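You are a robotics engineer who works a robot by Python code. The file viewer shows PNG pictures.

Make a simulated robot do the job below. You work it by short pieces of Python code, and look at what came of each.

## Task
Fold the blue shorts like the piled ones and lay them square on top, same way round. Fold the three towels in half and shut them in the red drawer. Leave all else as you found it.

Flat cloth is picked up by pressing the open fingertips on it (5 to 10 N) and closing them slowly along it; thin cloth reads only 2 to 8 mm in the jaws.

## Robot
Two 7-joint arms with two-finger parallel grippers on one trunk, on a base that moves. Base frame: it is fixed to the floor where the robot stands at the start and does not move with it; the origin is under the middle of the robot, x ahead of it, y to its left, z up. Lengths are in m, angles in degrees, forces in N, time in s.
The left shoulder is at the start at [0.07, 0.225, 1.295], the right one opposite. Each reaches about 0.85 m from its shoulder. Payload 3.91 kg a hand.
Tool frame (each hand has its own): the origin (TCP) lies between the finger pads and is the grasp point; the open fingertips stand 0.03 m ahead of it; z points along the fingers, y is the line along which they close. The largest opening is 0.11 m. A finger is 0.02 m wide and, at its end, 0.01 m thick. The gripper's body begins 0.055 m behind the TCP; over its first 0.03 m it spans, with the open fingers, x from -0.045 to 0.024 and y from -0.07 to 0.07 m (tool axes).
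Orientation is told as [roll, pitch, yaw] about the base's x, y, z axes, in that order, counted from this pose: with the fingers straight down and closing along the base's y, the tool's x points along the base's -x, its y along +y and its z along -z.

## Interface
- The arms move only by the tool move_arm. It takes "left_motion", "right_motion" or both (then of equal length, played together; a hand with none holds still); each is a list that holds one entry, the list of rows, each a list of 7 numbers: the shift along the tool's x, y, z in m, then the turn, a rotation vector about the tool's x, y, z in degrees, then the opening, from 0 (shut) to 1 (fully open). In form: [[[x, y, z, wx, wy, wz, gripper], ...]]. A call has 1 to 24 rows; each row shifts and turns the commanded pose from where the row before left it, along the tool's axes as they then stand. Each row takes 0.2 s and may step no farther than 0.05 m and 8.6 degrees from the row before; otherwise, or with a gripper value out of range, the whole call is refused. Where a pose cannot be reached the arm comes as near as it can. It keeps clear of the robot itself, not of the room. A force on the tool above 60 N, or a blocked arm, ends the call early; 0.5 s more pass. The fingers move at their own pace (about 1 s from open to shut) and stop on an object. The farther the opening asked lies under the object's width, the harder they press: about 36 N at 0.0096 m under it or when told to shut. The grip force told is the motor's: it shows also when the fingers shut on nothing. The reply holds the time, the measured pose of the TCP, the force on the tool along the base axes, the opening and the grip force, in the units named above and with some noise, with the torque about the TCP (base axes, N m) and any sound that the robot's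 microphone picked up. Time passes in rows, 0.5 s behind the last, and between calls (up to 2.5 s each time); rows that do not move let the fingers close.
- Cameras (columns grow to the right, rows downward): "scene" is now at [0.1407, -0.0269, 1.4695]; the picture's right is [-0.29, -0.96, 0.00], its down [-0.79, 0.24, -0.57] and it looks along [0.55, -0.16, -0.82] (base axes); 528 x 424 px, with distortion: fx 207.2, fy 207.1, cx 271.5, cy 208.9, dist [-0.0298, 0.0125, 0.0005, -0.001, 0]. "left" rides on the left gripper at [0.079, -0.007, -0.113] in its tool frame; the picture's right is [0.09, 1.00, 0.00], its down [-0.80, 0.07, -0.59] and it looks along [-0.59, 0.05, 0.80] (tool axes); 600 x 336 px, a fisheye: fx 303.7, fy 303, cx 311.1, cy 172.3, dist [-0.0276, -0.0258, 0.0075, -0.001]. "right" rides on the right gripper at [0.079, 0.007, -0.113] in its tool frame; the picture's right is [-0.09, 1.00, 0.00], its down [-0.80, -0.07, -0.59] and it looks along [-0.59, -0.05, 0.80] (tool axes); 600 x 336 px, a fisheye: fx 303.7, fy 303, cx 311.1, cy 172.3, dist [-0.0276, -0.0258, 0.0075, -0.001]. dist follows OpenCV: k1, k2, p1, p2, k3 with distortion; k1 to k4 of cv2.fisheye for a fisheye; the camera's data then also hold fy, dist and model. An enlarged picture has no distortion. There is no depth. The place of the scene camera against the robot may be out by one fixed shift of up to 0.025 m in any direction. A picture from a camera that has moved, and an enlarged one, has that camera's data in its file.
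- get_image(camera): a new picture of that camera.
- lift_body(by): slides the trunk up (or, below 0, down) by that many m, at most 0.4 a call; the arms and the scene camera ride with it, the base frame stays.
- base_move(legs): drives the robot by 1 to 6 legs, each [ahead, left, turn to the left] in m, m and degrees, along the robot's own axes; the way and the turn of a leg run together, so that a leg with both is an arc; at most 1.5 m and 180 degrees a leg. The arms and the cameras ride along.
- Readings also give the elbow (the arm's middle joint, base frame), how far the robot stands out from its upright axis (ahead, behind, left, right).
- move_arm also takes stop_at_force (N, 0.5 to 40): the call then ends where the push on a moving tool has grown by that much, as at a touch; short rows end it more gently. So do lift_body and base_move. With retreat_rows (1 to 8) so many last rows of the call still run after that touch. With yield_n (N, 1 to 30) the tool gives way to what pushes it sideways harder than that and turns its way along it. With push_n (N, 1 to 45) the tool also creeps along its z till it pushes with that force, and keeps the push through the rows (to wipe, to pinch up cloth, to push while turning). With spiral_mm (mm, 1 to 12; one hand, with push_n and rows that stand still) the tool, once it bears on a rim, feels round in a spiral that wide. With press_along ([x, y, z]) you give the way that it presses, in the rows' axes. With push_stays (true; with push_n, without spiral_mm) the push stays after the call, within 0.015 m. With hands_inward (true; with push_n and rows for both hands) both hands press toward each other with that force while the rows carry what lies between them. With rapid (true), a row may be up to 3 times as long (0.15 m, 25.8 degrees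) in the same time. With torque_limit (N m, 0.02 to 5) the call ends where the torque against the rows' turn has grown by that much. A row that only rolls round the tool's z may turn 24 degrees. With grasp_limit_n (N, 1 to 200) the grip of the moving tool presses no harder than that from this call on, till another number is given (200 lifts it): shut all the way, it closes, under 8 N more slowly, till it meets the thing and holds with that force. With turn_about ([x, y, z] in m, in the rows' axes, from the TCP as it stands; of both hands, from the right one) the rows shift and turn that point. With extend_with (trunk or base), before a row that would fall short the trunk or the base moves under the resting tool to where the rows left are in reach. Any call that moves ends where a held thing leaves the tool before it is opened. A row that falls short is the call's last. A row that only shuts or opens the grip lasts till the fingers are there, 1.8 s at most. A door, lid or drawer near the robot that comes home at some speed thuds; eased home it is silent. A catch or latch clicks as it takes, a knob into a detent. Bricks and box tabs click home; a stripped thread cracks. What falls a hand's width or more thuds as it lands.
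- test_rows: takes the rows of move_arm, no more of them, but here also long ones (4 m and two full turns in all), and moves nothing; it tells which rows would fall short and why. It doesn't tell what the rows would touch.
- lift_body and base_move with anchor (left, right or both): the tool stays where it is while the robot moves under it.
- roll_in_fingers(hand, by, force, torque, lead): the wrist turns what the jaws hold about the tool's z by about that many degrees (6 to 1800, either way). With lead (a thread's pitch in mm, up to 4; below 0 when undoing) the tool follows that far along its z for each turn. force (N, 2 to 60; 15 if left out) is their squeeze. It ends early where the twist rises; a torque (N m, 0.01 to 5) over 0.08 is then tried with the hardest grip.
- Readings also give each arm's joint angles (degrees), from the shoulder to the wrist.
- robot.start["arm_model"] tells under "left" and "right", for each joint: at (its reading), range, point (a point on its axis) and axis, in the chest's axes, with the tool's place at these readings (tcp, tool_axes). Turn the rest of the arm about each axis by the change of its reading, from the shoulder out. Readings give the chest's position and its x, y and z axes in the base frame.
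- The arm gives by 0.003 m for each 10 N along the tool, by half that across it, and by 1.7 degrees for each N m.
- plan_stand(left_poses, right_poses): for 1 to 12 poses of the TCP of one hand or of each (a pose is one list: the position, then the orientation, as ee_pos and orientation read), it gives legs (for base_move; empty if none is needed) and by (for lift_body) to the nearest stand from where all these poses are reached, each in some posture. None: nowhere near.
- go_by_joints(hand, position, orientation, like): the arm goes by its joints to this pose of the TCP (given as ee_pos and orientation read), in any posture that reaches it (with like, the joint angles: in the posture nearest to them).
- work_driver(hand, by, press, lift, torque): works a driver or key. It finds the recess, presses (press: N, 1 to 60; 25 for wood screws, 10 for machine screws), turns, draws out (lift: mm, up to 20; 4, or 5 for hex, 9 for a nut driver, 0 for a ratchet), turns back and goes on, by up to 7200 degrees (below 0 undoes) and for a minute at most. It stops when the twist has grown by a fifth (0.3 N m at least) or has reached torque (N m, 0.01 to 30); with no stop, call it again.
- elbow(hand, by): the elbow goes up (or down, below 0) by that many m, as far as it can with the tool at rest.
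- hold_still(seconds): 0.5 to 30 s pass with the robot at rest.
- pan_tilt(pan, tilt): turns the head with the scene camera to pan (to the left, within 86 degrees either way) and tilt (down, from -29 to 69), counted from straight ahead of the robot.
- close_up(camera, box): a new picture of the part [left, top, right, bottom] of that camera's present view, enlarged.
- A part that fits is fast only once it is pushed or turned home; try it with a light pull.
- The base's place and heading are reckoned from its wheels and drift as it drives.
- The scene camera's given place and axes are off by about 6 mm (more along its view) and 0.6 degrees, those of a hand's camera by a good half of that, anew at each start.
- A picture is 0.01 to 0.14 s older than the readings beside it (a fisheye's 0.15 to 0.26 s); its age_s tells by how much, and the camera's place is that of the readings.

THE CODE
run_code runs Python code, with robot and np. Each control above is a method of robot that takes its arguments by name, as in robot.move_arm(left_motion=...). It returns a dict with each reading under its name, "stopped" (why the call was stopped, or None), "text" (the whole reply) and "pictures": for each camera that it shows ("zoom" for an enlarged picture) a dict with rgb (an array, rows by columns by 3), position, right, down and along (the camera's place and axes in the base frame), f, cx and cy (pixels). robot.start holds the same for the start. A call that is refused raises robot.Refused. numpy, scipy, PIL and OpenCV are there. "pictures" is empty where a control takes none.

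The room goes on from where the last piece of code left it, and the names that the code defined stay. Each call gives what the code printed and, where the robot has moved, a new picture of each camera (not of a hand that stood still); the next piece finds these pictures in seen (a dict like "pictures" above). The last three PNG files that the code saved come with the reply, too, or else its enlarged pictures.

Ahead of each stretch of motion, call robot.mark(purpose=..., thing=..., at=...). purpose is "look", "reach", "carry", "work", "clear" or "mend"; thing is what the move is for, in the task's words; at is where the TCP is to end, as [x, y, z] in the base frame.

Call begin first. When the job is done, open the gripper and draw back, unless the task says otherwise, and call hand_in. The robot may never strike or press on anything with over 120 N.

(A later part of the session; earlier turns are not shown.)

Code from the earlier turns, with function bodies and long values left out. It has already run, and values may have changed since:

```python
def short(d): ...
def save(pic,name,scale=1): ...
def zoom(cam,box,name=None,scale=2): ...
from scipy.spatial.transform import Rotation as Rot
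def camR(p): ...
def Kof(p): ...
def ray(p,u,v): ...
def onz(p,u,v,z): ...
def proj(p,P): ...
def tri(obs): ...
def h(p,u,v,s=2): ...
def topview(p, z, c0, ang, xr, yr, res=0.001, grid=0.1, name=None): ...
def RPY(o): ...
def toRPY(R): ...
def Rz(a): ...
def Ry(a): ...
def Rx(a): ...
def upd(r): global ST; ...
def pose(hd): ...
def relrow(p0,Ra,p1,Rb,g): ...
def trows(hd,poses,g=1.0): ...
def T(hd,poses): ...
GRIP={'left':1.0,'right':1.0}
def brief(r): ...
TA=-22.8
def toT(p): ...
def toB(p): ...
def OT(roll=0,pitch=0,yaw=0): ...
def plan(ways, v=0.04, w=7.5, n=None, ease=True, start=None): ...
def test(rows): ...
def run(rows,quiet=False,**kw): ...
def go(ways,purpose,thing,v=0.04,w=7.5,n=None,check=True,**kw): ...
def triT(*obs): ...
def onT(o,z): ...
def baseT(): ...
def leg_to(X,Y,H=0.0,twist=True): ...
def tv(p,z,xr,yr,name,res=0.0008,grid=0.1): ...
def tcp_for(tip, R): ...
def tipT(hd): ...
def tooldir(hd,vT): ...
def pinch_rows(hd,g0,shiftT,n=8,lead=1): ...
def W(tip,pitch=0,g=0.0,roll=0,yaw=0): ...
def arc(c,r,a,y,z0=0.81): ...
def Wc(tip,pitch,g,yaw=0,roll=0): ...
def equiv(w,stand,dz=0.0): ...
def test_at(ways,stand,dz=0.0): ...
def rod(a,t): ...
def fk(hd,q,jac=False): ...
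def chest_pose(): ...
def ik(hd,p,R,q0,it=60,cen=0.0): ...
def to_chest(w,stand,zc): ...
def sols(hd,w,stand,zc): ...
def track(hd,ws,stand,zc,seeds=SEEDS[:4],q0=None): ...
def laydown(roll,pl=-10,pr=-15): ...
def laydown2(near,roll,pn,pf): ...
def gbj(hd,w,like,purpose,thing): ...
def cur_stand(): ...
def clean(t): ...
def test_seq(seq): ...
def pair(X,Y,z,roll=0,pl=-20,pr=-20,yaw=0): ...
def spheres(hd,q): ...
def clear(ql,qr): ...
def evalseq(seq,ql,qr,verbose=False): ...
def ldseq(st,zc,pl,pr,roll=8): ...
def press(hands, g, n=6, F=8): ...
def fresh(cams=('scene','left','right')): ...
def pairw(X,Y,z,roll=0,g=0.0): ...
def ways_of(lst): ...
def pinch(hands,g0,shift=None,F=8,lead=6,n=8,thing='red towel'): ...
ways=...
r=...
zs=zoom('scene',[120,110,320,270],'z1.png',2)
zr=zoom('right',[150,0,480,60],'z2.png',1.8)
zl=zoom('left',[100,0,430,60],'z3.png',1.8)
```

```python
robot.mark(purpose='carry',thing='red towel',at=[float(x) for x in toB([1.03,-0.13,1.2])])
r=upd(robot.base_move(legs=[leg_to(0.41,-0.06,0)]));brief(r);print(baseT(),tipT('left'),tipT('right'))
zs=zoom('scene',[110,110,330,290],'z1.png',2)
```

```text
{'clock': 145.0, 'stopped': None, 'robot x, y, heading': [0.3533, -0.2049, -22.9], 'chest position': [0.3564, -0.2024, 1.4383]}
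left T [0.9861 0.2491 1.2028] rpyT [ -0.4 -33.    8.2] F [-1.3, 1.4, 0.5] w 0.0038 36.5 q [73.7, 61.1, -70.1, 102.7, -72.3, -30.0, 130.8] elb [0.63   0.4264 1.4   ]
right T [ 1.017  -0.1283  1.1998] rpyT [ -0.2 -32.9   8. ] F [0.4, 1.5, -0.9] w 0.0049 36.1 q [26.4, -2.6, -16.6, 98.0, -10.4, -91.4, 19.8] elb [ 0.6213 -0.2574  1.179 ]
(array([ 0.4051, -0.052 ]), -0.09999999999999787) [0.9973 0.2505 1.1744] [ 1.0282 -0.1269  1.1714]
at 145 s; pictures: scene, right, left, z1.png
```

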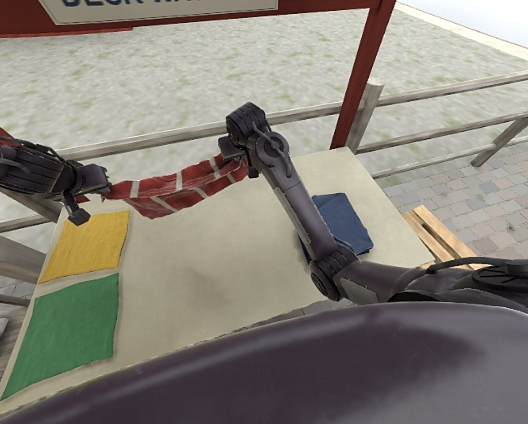

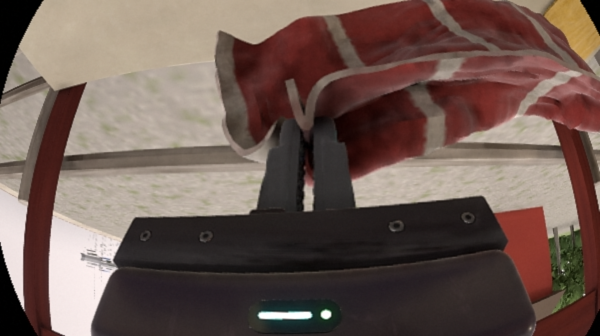

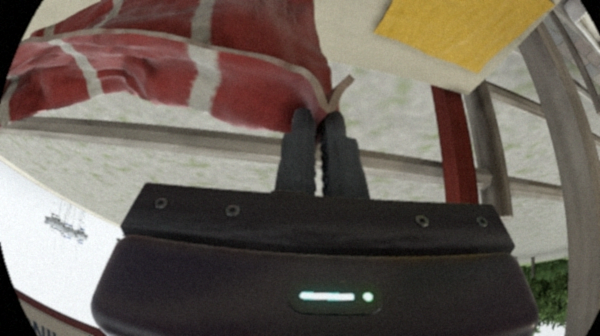

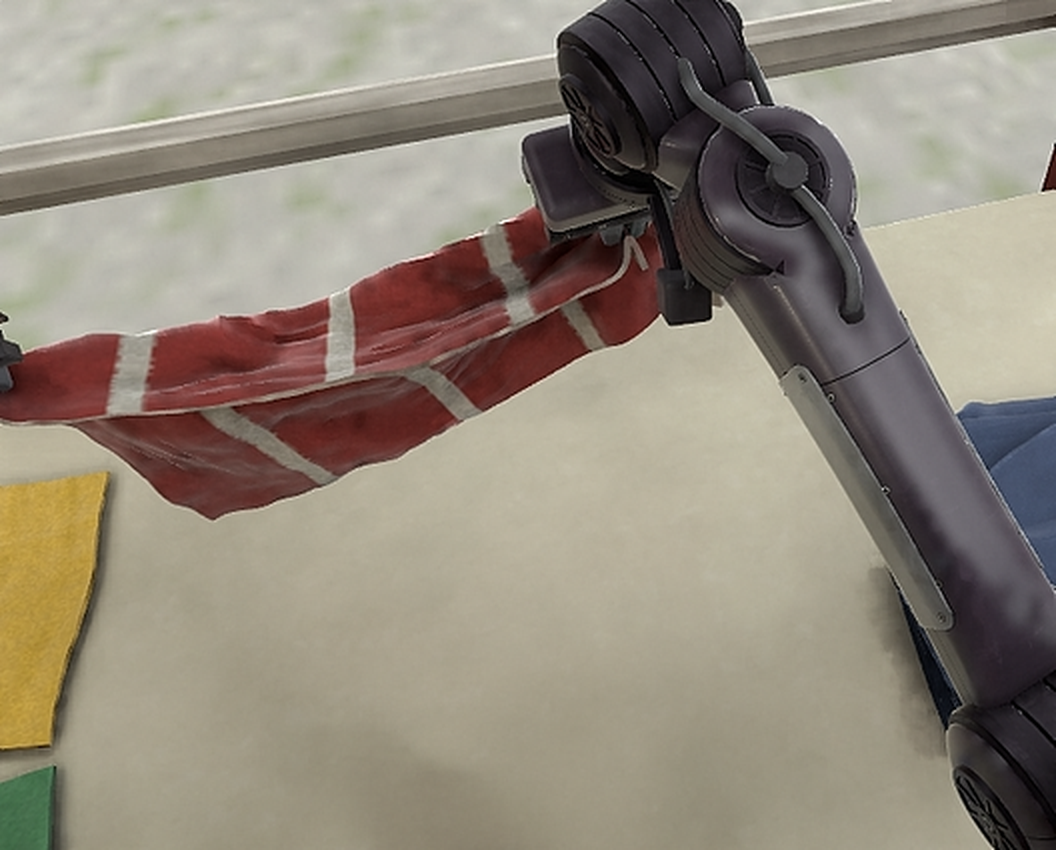

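```python
robot.mark(purpose='work',thing='red towel',at=[float(x) for x in toB([0.685,-0.141,0.845])])
r=upd(robot.lift_body(by=-0.13))
path=[(0.965,1.0,-32,6),(0.88,0.945,-30,2),(0.78,0.875,-27,0),(0.715,0.83,-25,0),(0.69,0.812,-25,0)]
ways={'left':[W([x-0.002*yw,0.241,z],p,0,0,yw) for x,z,p,yw in path],'right':[W([x+0.002*yw,-0.141,z],p,0,0,yw) for x,z,p,yw in path]}
r=go(ways,'work','red towel',v=0.025)
zs=zoom('scene',[110,170,330,330],'z1.png',2)
P9=fresh();tv(P9['scene'],0.805,(0.6,1.15),(-0.35,0.45),'top.png',res=0.0008,grid=0.05);
```

```text
{'clock': 153.1, 'stopped': None, 'robot x, y, heading': [0.3533, -0.2049, -22.9], 'chest position': [0.3528, -0.2033, 1.3079]}
left T [0.6832 0.2407 0.8405] rpyT [  0.1 -25.1   0.2] F [-1.2, 0.5, 0.0] w 0.0038 35.9 q [29.3, 85.2, -96.9, 128.2, 3.8, -43.2, 88.3] elb [0.4931 0.4709 1.268 ]
right T [ 0.6832 -0.141   0.8404] rpyT [ -0.  -25.    0.2] F [0.8, -0.5, 1.2] w 0.0049 36.0 q [22.1, 46.9, -93.5, 123.5, 22.7, -75.4, 70.1] elb [ 0.5522 -0.4827  1.104 ]
>> left joints allow a turn about the tool's z of: [260.0, -80.0]
>> right joints allow a turn about the tool's z of: [200.0, -360.0]
at 153 s; pictures: scene, right, left, z1.png, top.png
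```

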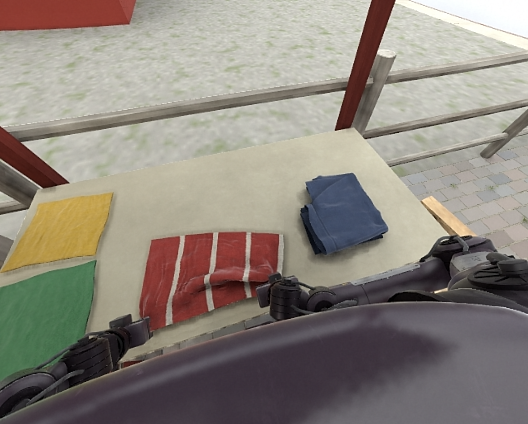

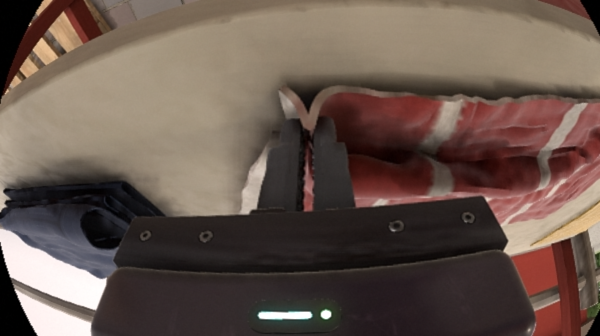

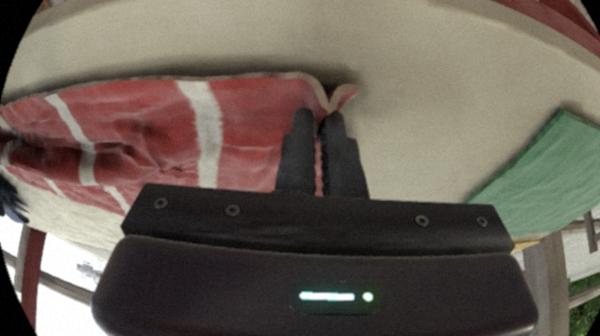

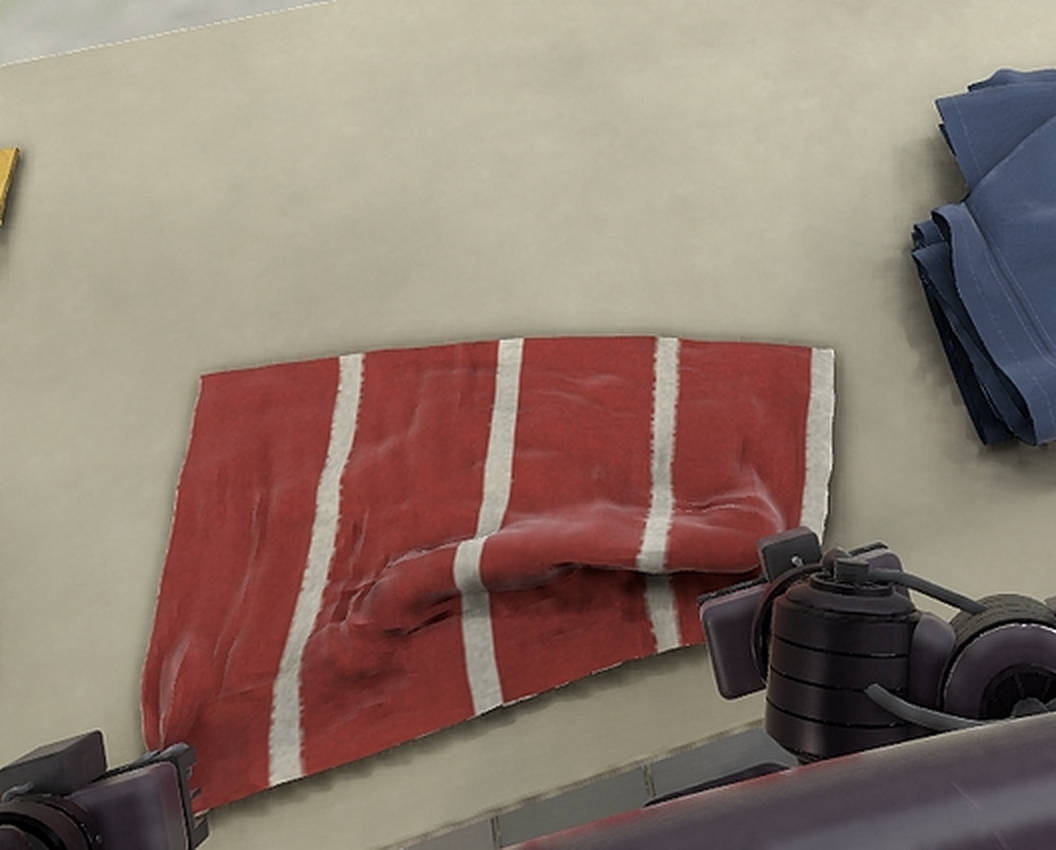

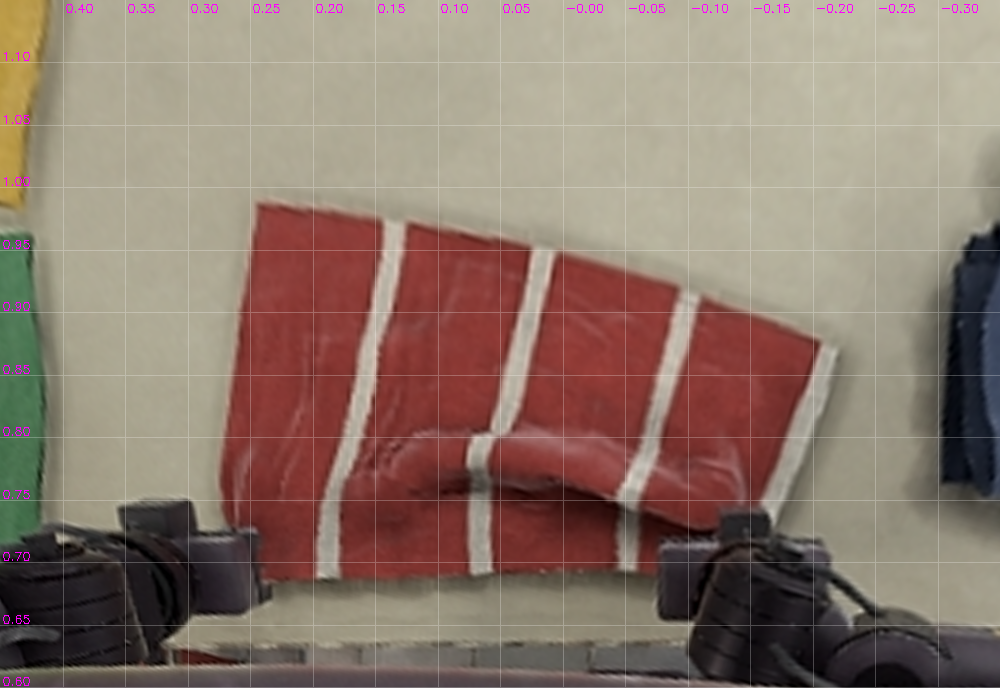

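```python
def open_rows(hd,g1,shiftT,n=4,dz=0.0):
    d=np.array(tooldir(hd,shiftT))/n; z=tooldir(hd,[0,0,dz])
    rows=[z+[0,0,0,g1/n]]
    for i in range(1,n+1): rows.append([float(x) for x in d]+[0,0,0,min(g1,g1*(i+1)/n)])
    return rows+[[0,0,0,0,0,0,g1]]
robot.mark(purpose='work',thing='red towel',at=[float(x) for x in toB([0.683,-0.159,0.836])])
r=run({'left':open_rows('left',0.44,[0,0.02,0],dz=-0.005),'right':open_rows('right',0.42,[0,-0.016,0],dz=-0.004)})
print(tipT('left'),tipT('right'))
```

```text
{'clock': 154.7, 'stopped': None, 'robot x, y, heading': [0.3533, -0.2049, -22.9], 'chest position': [0.3528, -0.2033, 1.3083]}
left T [0.6833 0.2609 0.8359] rpyT [ -0.2 -25.    0.1] F [-1.3, 1.0, 1.1] w 0.0478 0.0 q [29.0, 87.4, -96.7, 126.4, 3.7, -38.9, 88.3] elb [0.4873 0.4717 1.278 ]
right T [ 0.6825 -0.1565  0.8369] rpyT [ -0.1 -24.9   0.1] F [-0.6, 0.1, 1.8] w 0.0459 0.1 q [21.5, 50.0, -92.4, 124.1, 19.1, -73.3, 72.9] elb [ 0.5461 -0.494   1.114 ]
>> left joints allow a turn about the tool's z of: [260.0, -80.0]
>> right joints allow a turn about the tool's z of: [200.0, -360.0]
[0.6905 0.2608 0.8062] [ 0.6896 -0.1565  0.8072]
at 155 s; pictures: scene, right, left
```

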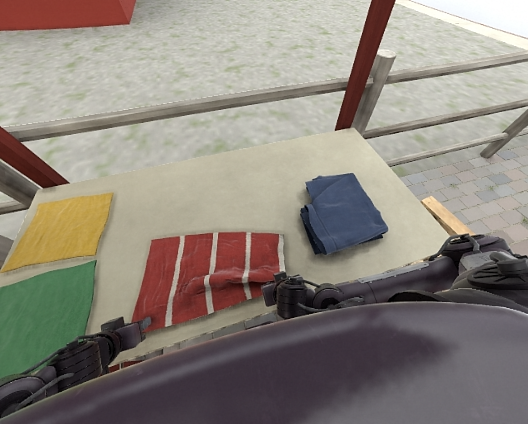

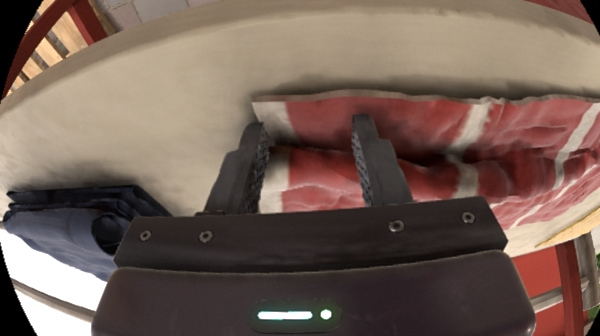

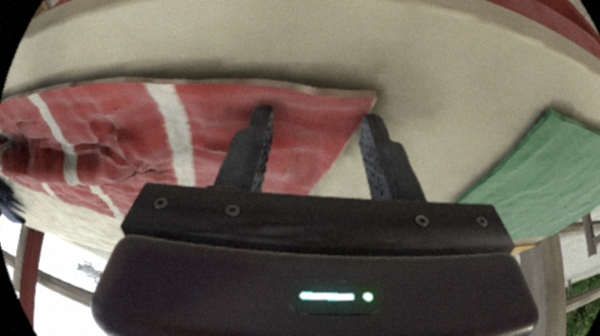

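```python
wr=W([0.6896,-0.1565,0.8028],-25,0.42)
ways={'left':[W([0.71,0.245,0.85],-24,0.6,0,-2),W([0.82,0.02,0.875],-15,1.0,0,-10),W([0.846,-0.10,0.84],-10,1.0,0,-15),W([0.848,-0.112,0.81],-10,1.0,0,-15)],'right':[wr]*4}
ways={'right':ways['right'],'left':ways['left']}
r=go(ways,'reach','red towel',v=0.04)
print(tipT('left'),tipT('right'))
```

```text
{'clock': 158.6, 'stopped': None, 'robot x, y, heading': [0.3533, -0.2049, -22.9], 'chest position': [0.3531, -0.2057, 1.3089]}
left T [ 0.8492 -0.1123  0.8389] rpyT [  0.4 -10.  -14.8] F [0.5, 1.7, 1.8] w 0.1099 0.1 q [62.9, 4.0, -94.6, 72.6, -68.2, -31.9, 138.7] elb [0.7388 0.1728 1.17  ]
right T [ 0.6826 -0.1567  0.8343] rpyT [  0.2 -25.    0.1] F [0.0, 0.6, 6.3] w 0.0459 0.0 q [22.0, 49.7, -93.3, 123.6, 19.8, -72.9, 73.0] elb [ 0.547  -0.4936  1.115 ]
>> left joints allow a turn about the tool's z of: [350.0, -170.0]
>> right joints allow a turn about the tool's z of: [200.0, -360.0]
[ 0.8485 -0.1119  0.8083] [ 0.6898 -0.1566  0.8046]
at 159 s; pictures: scene, left
```

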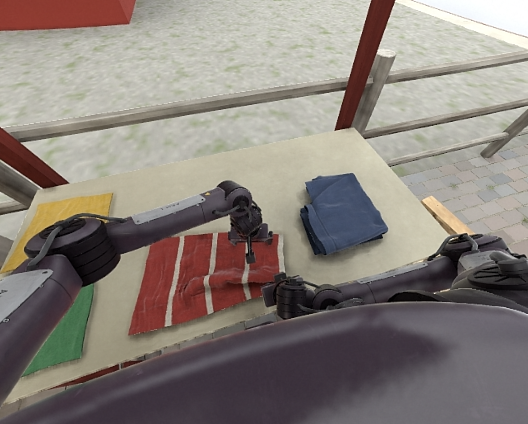

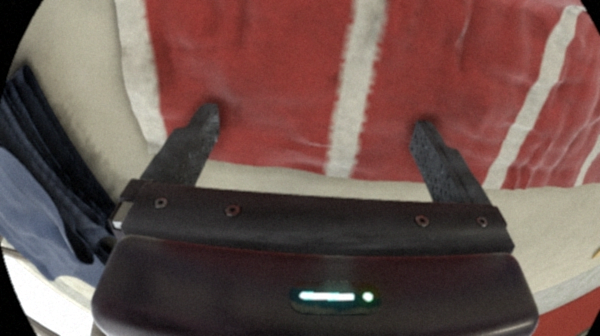

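```python
def slide(hd,ws,F,thing,lead=5,v=0.014,purpose='work'):
    rows=plan({hd:ws},v=v,w=4)
    rows={hd:[[0,0,0,0,0,0,GRIP[hd]]]*lead+rows[hd]}
    t=test(rows)
    if 'short' in t: print('NOT MOVED',t); return None
    robot.mark(purpose=purpose,thing=thing,at=[float(x) for x in ws[-1][0]])
    return run(rows,push_n=F,press_along=tooldir(hd,[0,0,-1]))
t_=tipT('left')
r=slide('left',[W(t_+[0.088,0.026,0],-10,1.0,0,-2)],6,'red towel')
print(tipT('left'))
zs=zoom('scene',[110,190,330,350],'z1.png',2)
P9=fresh();tv(P9['scene'],0.805,(0.6,1.15),(-0.35,0.45),'top.png',res=0.0008,grid=0.05);
```

```text
{'clock': 162.0, 'stopped': None, 'robot x, y, heading': [0.3533, -0.2049, -22.9], 'chest position': [0.3523, -0.2054, 1.3089]}
left T [ 0.9361 -0.0873  0.8338] rpyT [ 0.  -9.7 -2.4] F [-4.0, 2.1, 7.5] w 0.1099 0.0 q [64.1, -0.4, -90.4, 51.1, -65.3, -26.6, 133.4] elb [0.7418 0.1502 1.178 ]
right T [ 0.6826 -0.1567  0.8344] rpyT [  0.2 -25.   -0. ] F [1.2, 0.4, 5.7] w 0.0459 0.1 q [21.9, 49.7, -93.3, 123.6, 19.8, -72.8, 73.0] elb [ 0.547  -0.4936  1.114 ]
>> left joints allow a turn about the tool's z of: [340.0, -130.0]
[ 0.9352 -0.0872  0.8032]
at 162 s; pictures: scene, left, z1.png, top.png
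```

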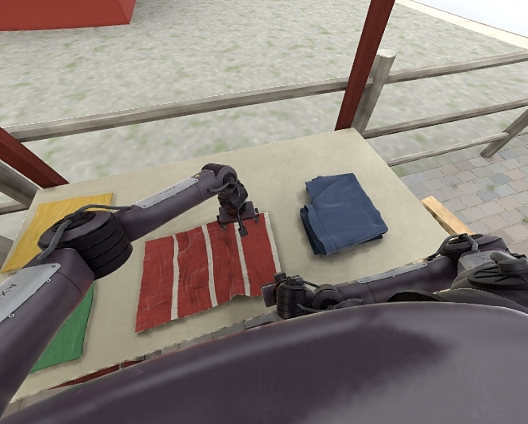

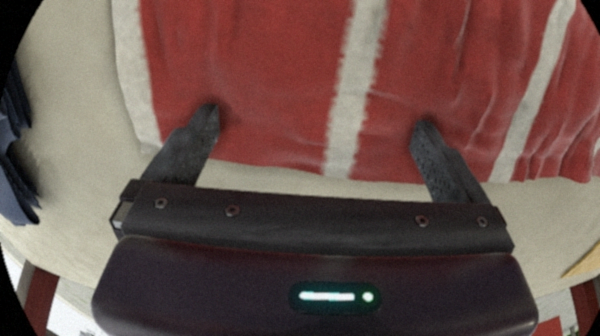

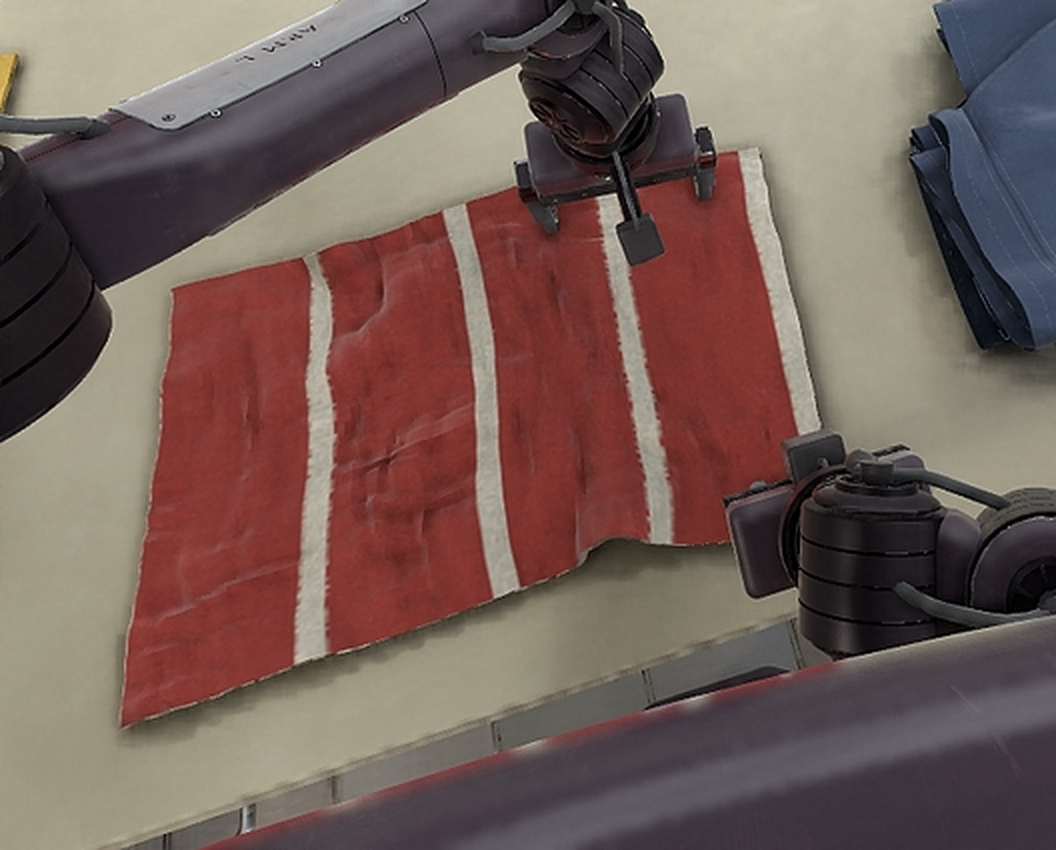

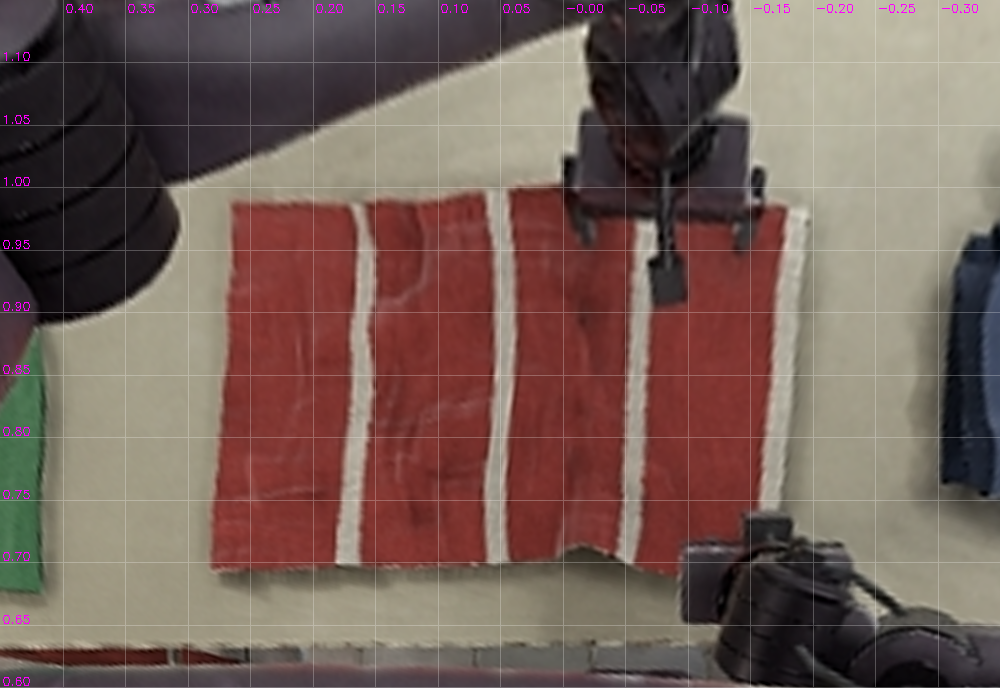

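```python
ways={'left':[W([0.934,-0.085,0.85],-12,0.9,0,-2),W([0.90,0.10,0.92],-25,0.55,0,0),W([0.86,0.19,0.92],-35,0.45,0,0)],
      'right':[W([0.69,-0.158,0.85],-25,0.42),W([0.74,-0.22,0.92],-25,0.5),W([0.78,-0.27,0.94],-25,0.5)]}
r=go(ways,'clear','red towel',v=0.04)
def RH(tilt,s):
    # fingers forward and tilt degrees down, closing up and down; s=+1: camera to the left
    z=np.array([np.cos(np.radians(tilt)),0,-np.sin(np.radians(tilt))]); x=np.array([0,s,0.]); return Rz(TA)@np.array([x,np.cross(z,x),z]).T
for s in (1,-1):
    for X in (0.59,0.4,0.22):
        print(s,X,sols('left',(toB([X,0.307,0.686]),RH(25,s),0),(0.10,0.085,0),1.308))
```

```text
{'clock': 165.6, 'stopped': None, 'robot x, y, heading': [0.3533, -0.2049, -22.9], 'chest position': [0.3532, -0.2034, 1.3084]}
left T [0.8484 0.1913 0.9451] rpyT [ -0.4 -35.2   0.2] F [-1.2, -0.7, 2.5] w 0.051 0.1 q [59.5, 73.0, -89.9, 125.5, -36.5, -46.3, 118.5] elb [0.5654 0.4535 1.254 ]
right T [ 0.7724 -0.2695  0.968 ] rpyT [ -0.3 -24.9   0. ] F [0.2, -1.5, 0.4] w 0.0559 0.0 q [-27.6, 7.5, -7.0, 138.6, 14.8, -85.4, -4.6] elb [ 0.35   -0.3139  1.036 ]
>> left joints allow a turn about the tool's z of: [310.0, -50.0]
>> right joints allow a turn about the tool's z of: [210.0, -150.0]
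1 0.59 [(array([ 16.,  26., -84.,  50.,  47., -13., -21.]), 37, array([ 0.15,  0.34, -0.27])), (array([ -8.,  -2.,   3.,  59.,  -2.,  14., -93.]), 21, array([ 0.04,  0.22, -0.3 ]))]
1 0.4 [(array([-11.,  31., -71.,  67.,  62.,  -1., -37.]), 22, array([ 0.02,  0.36, -0.26])), (array([-36.,  -1.,   2.,  76.,  -2.,  25., -92.]), 22, array([-0.09,  0.22, -0.25]))]
1 0.22 [(array([-39.,  21., -50.,  62.,  64.,  27., -43.]), 20, array([-0.1 ,  0.32, -0.23])), (array([ -52.,   -8.,   14.,   71.,  -23.,   43., -106.]), 14, array([-0.15,  0.19, -0.2 ]))]
-1 0.59 [(array([-8., -5.,  9., 59., -8., 14., 81.]), 18, array([ 0.05,  0.2 , -0.3 ])), (array([ -1.,  18., -41.,  56.,  30.,   6., 127.]), 41, array([ 0.08,  0.31, -0.29])), (array([  39.,   22., -137.,   50.,   49.,  -44., -164.]), 8, array([ 0.23,  0.33, -0.23]))]
-1 0.4 [(array([-36.,  -3.,   5.,  76.,  -6.,  25.,  85.]), 20, array([-0.09,  0.21, -0.25])), (array([-20.,  28., -55.,  69.,  53.,   8., 134.]), 31, array([-0.01,  0.35, -0.26]))]
-1 0.22 [(array([-50., -11.,  22.,  70., -33.,  41.,  66.]), 12, array([-0.15,  0.17, -0.21])), (array([-42.,  19., -41.,  64.,  56.,  32., 131.]), 24, array([-0.12,  0.31, -0.22]))]
at 166 s; pictures: scene, right, left
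```

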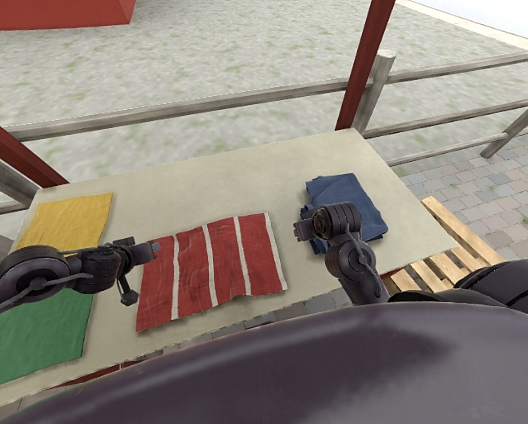

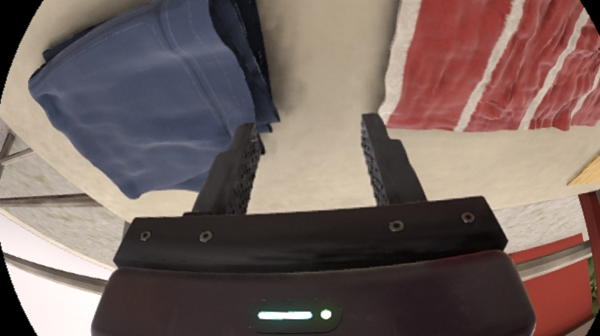

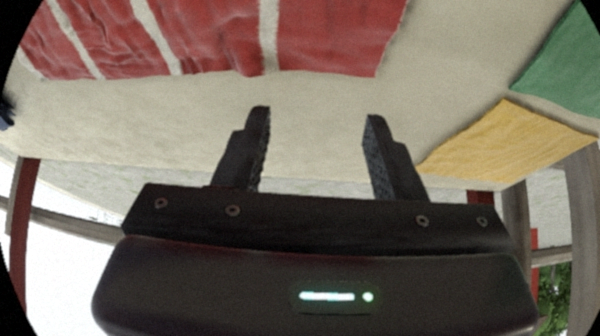

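```python
robot.mark(purpose='reach',thing='red drawer',at=[float(x) for x in toB([0.53,0.307,0.715])])
r=upd(robot.base_move(legs=[leg_to(0.10,0.085,0)]));brief(r);print(baseT(),tipT('left'),tipT('right'))
for s in (1,-1):
    ways={'left':[(toB([0.50,0.315,0.84]),Rot.from_rotvec(0.6*Rot.from_matrix(RH(25,s)@pose('left')[1].T).as_rotvec()).as_matrix()@pose('left')[1],0.45),(toB([0.53,0.307,0.715]),RH(25,s),0.45)]}
    print(s,clean(test(plan(ways))),clean(T('left',[w[:2] for w in ways['left']]+[(toB([X,0.307,0.686]),RH(25,s)) for X in(0.595,0.5,0.4,0.3,0.22)])))
```

```text
{'clock': 168.4, 'stopped': None, 'robot x, y, heading': [0.1196, 0.0481, -23.0], 'chest position': [0.1203, 0.0451, 1.3084]}
left T [0.5378 0.3292 0.945 ] rpyT [ -0.4 -35.1   0.1] F [-0.5, -0.4, -0.1] w 0.051 0.0 q [59.5, 73.0, -90.0, 125.6, -36.5, -46.3, 118.5] elb [0.2554 0.5923 1.254 ]
right T [ 0.4613 -0.1316  0.9681] rpyT [ -0.3 -24.9  -0.2] F [-1.7, 0.6, 0.0] w 0.0559 0.1 q [-27.6, 7.6, -7.0, 138.5, 14.8, -85.4, -4.6] elb [ 0.0387 -0.1746  1.036 ]
(array([0.0916, 0.0907]), -0.1999999999999993) [0.5502 0.3291 0.917 ] [ 0.4684 -0.1318  0.9384]
1 every row is in reach every row is in reach
-1 every row is in reach every row is in reach
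at 168 s; pictures: scene, right, left
```

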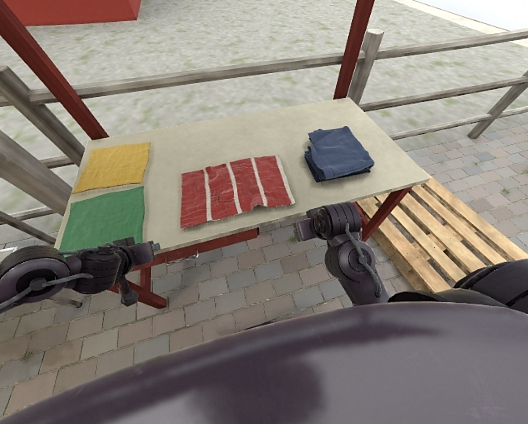

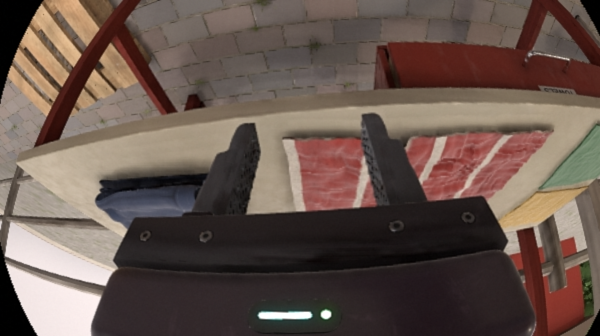

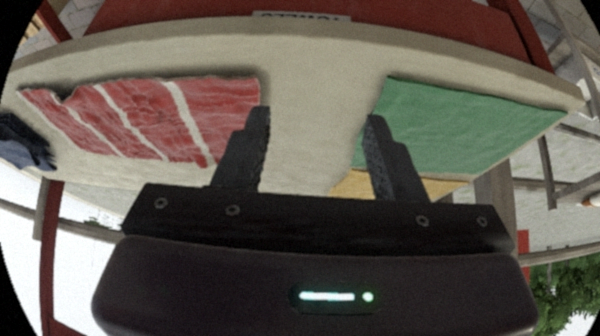

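```python
def slerp(Ra,Rb,f): return Rot.from_rotvec(f*Rot.from_matrix(Rb@Ra.T).as_rotvec()).as_matrix()@Ra
RD=RH(25,1)
ways={'left':[(toB([0.50,0.315,0.84]),slerp(pose('left')[1],RD,0.6),0.45),(toB([0.53,0.307,0.715]),RD,0.45)]}
r=go(ways,'reach','red drawer',v=0.04,w=8)
hl=zoom('left',[200,30,420,190],'z1.png',1.6);hr=zoom('right',[470,20,600,130],'z2.png',1.6);hs=zoom('scene',[150,225,230,290],'z3.png',1.6)
```

```text
{'clock': 171.8, 'stopped': None, 'robot x, y, heading': [0.1197, 0.0481, -23.0], 'chest position': [0.1203, 0.0443, 1.308]}
left T [0.5301 0.3067 0.7153] rpyT [ 65.2   0.  -90.2] F [0.5, 1.2, 1.8] w 0.051 0.1 q [32.1, 32.2, -123.0, 65.2, 62.5, -37.7, -9.1] elb [0.294  0.4566 1.08  ]
right T [ 0.4614 -0.1322  0.9679] rpyT [ -0.2 -24.9  -0.2] F [-0.7, 0.1, 0.2] w 0.0559 0.1 q [-27.6, 7.6, -7.0, 138.6, 14.8, -85.5, -4.6] elb [ 0.04   -0.1752  1.035 ]
>> left joints allow a turn about the tool's z of: [170.0, -270.0]
at 172 s; pictures: scene, left, z1.png, z2.png, z3.png
```

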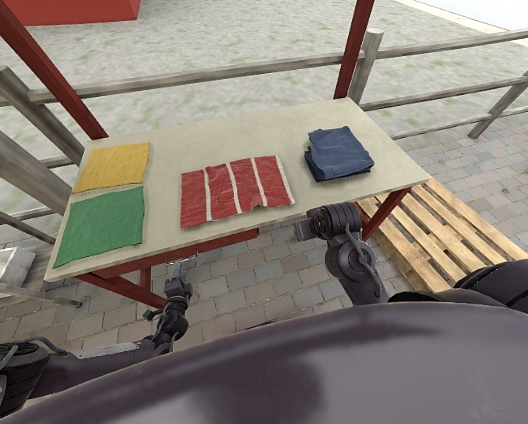

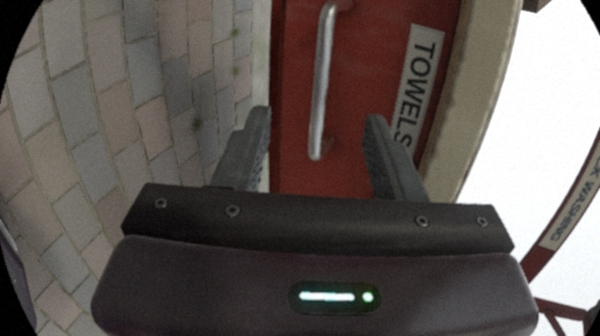

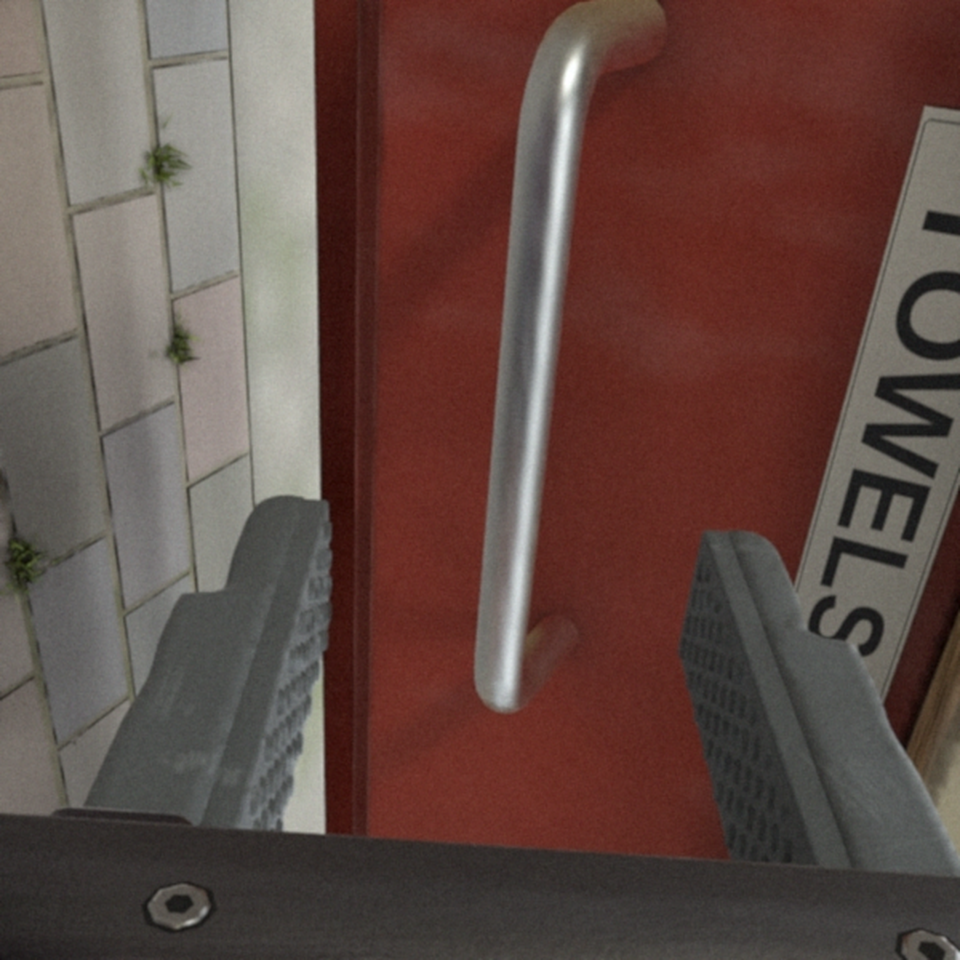

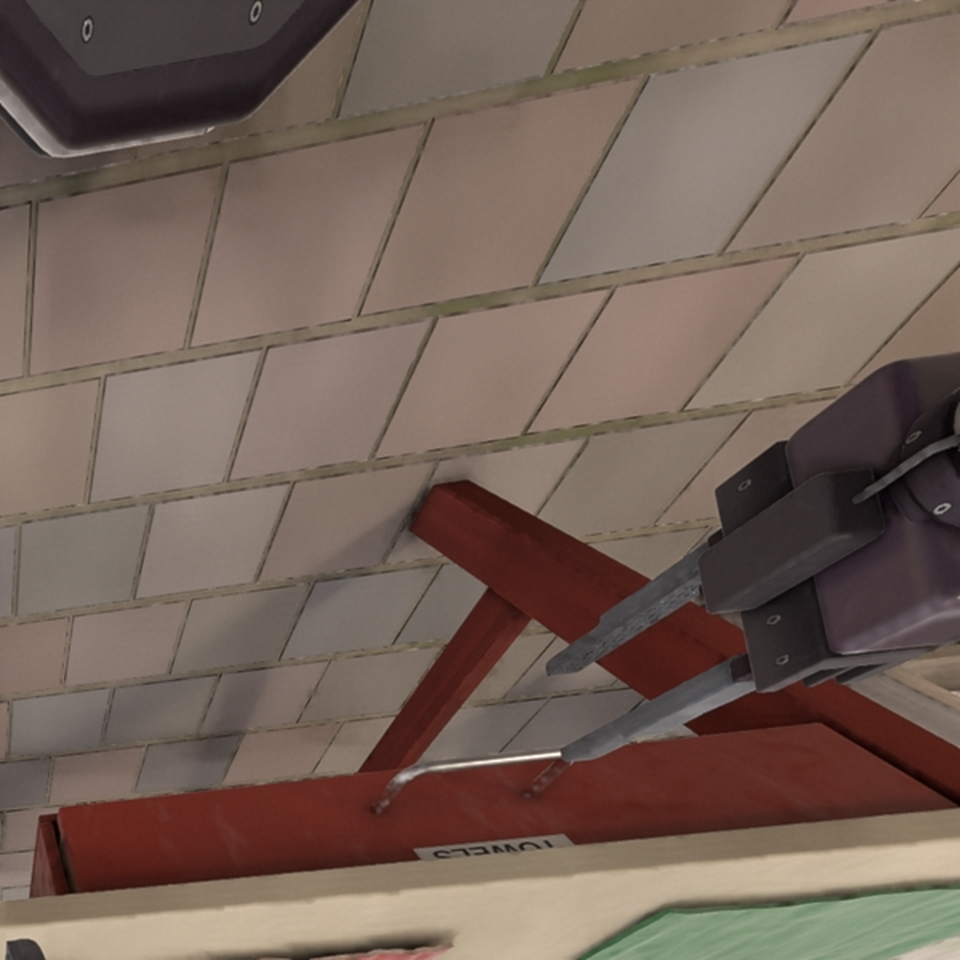

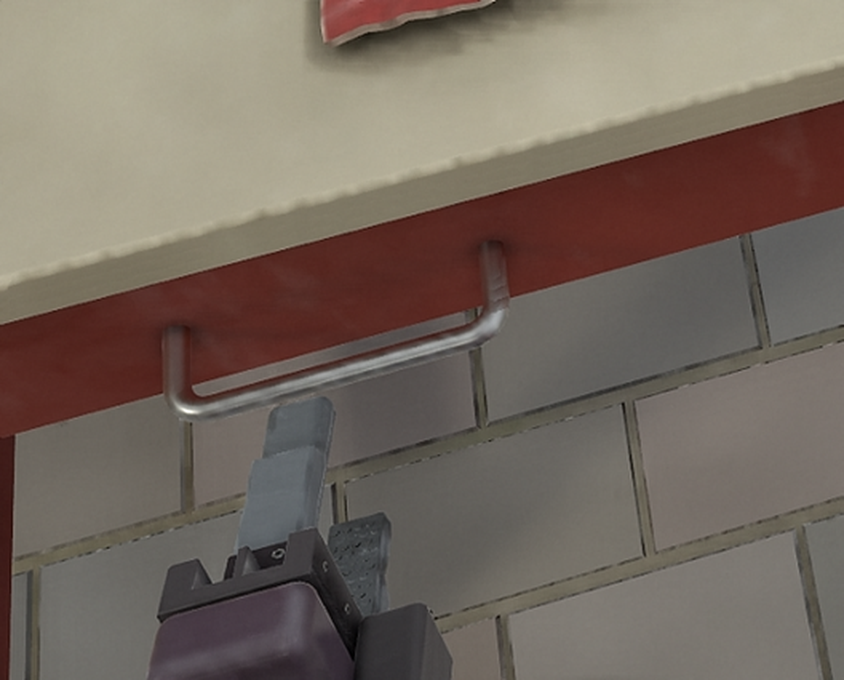

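```python
print('Rbase',triT(h(hl,565,635,1.6),h(hr,378,807,1.6)),triT(h(hl,565,635,1.6),h(hs,491,244,1.6)))
print('Rcorner',triT(h(hl,502,685,1.6),h(hr,408,773,1.6)),triT(h(hl,502,685,1.6),h(hs,492,326,1.6)))
print('Lbase',triT(h(hl,645,25,1.6),h(hr,529,793,1.6)),triT(h(hl,645,25,1.6),h(hs,176,330,1.6)))
print('Lcorner',triT(h(hl,570,50,1.6),h(hs,188,408,1.6)))
def onX(o,X):
    p,d=ray(*o);p=toT(p);d=toT(d);return p+d*(X-p[0])/d[0]
print('front corners',onX(h(hr,60,807,1.6),0.648),onX(h(hr,820,723,1.6),0.648),onX(h(hr,42,815,1.6),0.66))
```

```text
Rbase (array([0.6433, 0.2515, 0.6851]), array([0.0032, 0.0032])) (array([0.6548, 0.251 , 0.6873]), array([0.0043, 0.0043]))
Rcorner (array([0.6136, 0.2538, 0.6831]), array([0.0023, 0.0023])) (array([0.6208, 0.2548, 0.6854]), array([0.004, 0.004]))
Lbase (array([0.6419, 0.3709, 0.6848]), array([0.0021, 0.0021])) (array([0.6584, 0.3736, 0.6831]), array([0.0031, 0.0031]))
Lcorner (array([0.6252, 0.3706, 0.6818]), array([0.0027, 0.0027]))
front corners [ 0.648  -0.0081  0.6354] [0.648  0.6524 0.6206] [ 0.66   -0.0223  0.6288]
at 172 s; pictures: none, as the robot has not moved
```

```python
ways={'left':[(toB([0.575,0.312,0.701]),RD,0.32),(toB([0.6005,0.312,0.690]),RD,0.30)]}
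rows=plan(ways,v=0.018);rows['left']+=[[0,0,0,0,0,0,0.3],[0,0,0,0,0,0,0.0],[0,0,0,0,0,0,0.0]]
robot.mark(purpose='reach',thing='red drawer',at=[float(x) for x in ways['left'][-1][0]])
r=run(rows)
```

```text
{'clock': 174.7, 'stopped': None, 'robot x, y, heading': [0.1196, 0.0481, -23.0], 'chest position': [0.1214, 0.0442, 1.3079]}
left T [0.5985 0.3126 0.6866] rpyT [ 64.5  -0.3 -89.8] F [-2.1, 4.1, -1.3] w 0.0097 36.2 q [32.0, 25.4, -116.2, 48.0, 48.4, -30.9, 2.1] elb [0.3026 0.4233 1.067 ]
right T [ 0.4618 -0.1319  0.9681] rpyT [ -0.2 -24.8  -0.2] F [-0.3, 0.9, 0.0] w 0.0559 0.0 q [-27.7, 7.6, -7.0, 138.7, 14.8, -85.5, -4.5] elb [ 0.0391 -0.1756  1.035 ]
>> left_mean force: [-1.31, 3.83, 0.53]
>> right_mean force: [-0.58, 0.45, 0.27]
>> left joints allow a turn about the tool's z of: [200.0, -280.0]
at 175 s; pictures: scene, left
```

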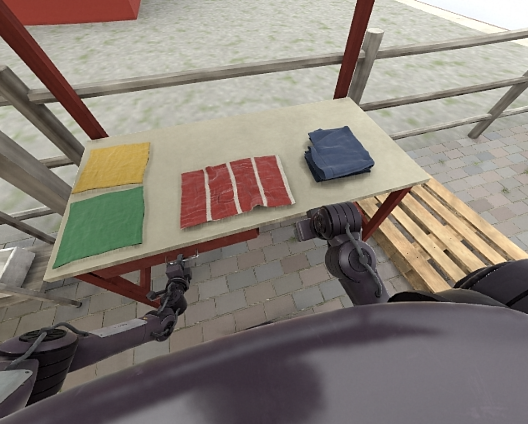

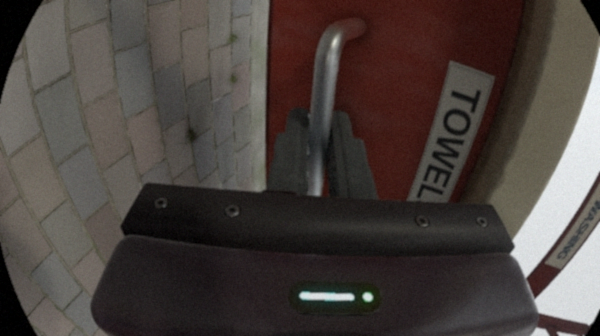

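```python
p,R=pose('left')
rows=plan({'left':[(p+toB([-0.015,0,0]),R,0),(p+toB([-0.26,0,0]),R,0)]},v=0.018)
print(len(rows['left']),test(rows))
robot.mark(purpose='work',thing='red drawer',at=[float(x) for x in p+toB([-0.26,0,0])])
r=run(rows,yield_n=8)
zs=zoom('scene',[50,200,310,380],'z1.png',2)
```

```text
17 every row is in reach
{'clock': 178.5, 'stopped': None, 'robot x, y, heading': [0.1197, 0.0481, -23.0], 'chest position': [0.1204, 0.0435, 1.308]}
left T [0.3483 0.3088 0.6866] rpyT [ 66.    0.  -88.7] F [6.2, -7.5, 2.2] w 0.0097 35.9 q [5.6, 28.3, -115.5, 57.3, 84.4, -28.3, -21.3] elb [0.1816 0.4376 1.036 ]
right T [ 0.4618 -0.1326  0.9676] rpyT [ -0.2 -24.8  -0.2] F [1.2, -0.2, 0.2] w 0.0559 0.0 q [-27.6, 7.6, -7.0, 138.6, 14.8, -85.5, -4.6] elb [ 0.0396 -0.1743  1.035 ]
>> left joints allow a turn about the tool's z of: [150.0, -270.0]
at 178 s; pictures: scene, left, z1.png
```

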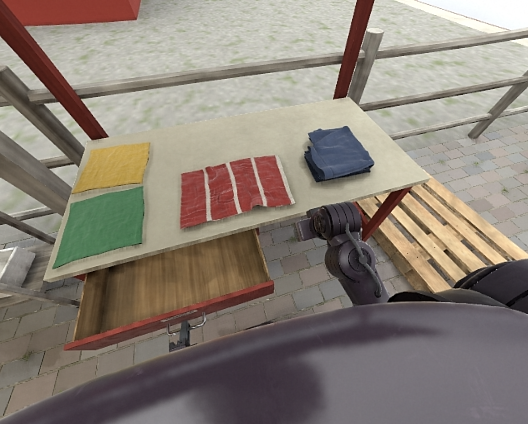

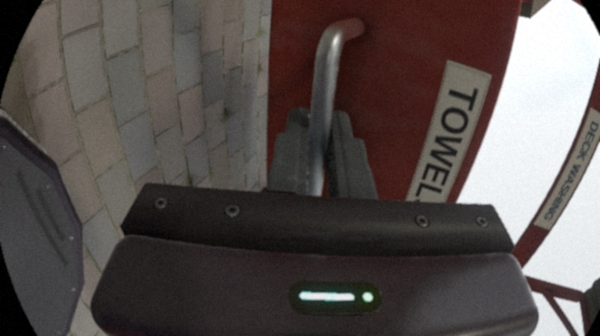

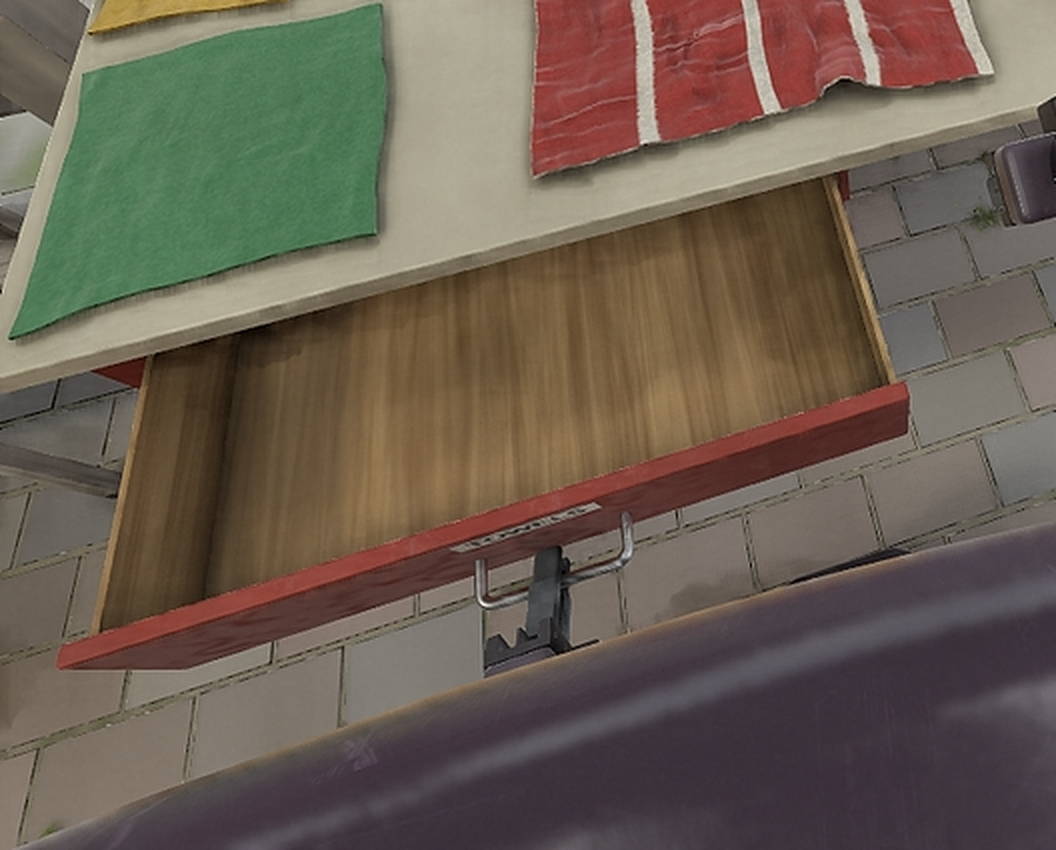

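```python
robot.mark(purpose='work',thing='red drawer',at=[float(x) for x in pose('left')[0]+toB([-0.12,0,0])])
r=upd(robot.base_move(legs=[[-0.12,0,0]],stop_at_force=14));brief(r);print(baseT())
zs=zoom('scene',[50,180,310,360],'z1.png',2);zr=zoom('right',[330,0,600,160],'z2.png',1.8)
```

```text
{'clock': 182.4, 'stopped': "stopped in leg 1: the force on the tool changed by as much as was asked; the commanded pose now lies on the row's line, as far along as the tool got", 'robot x, y, heading': [0.0135, 0.0901, -23.2], 'chest position': [0.0134, 0.0892, 1.3083]}
left T [0.2406 0.3079 0.6879] rpyT [ 66.5   0.  -88.5] F [-2.8, 2.0, 4.1] w 0.0097 36.0 q [4.5, 28.5, -111.4, 57.7, 83.0, -25.7, -22.5] elb [0.0629 0.4387 1.036 ]
right T [ 0.3466 -0.1327  0.9679] rpyT [ -0.2 -24.9  -0.3] F [-1.4, -0.5, 0.6] w 0.0559 0.2 q [-27.4, 7.5, -7.0, 138.3, 14.7, -85.6, -4.6] elb [-0.0742 -0.1744  1.035 ]
>> stopped in leg 1: the force on the tool changed by as much as was asked; the commanded pose now lies on the row's line, as far along as the tool got
(array([-0.0225,  0.0883]), -0.3999999999999986)
at 182 s; pictures: scene, right, left, z1.png, z2.png
```

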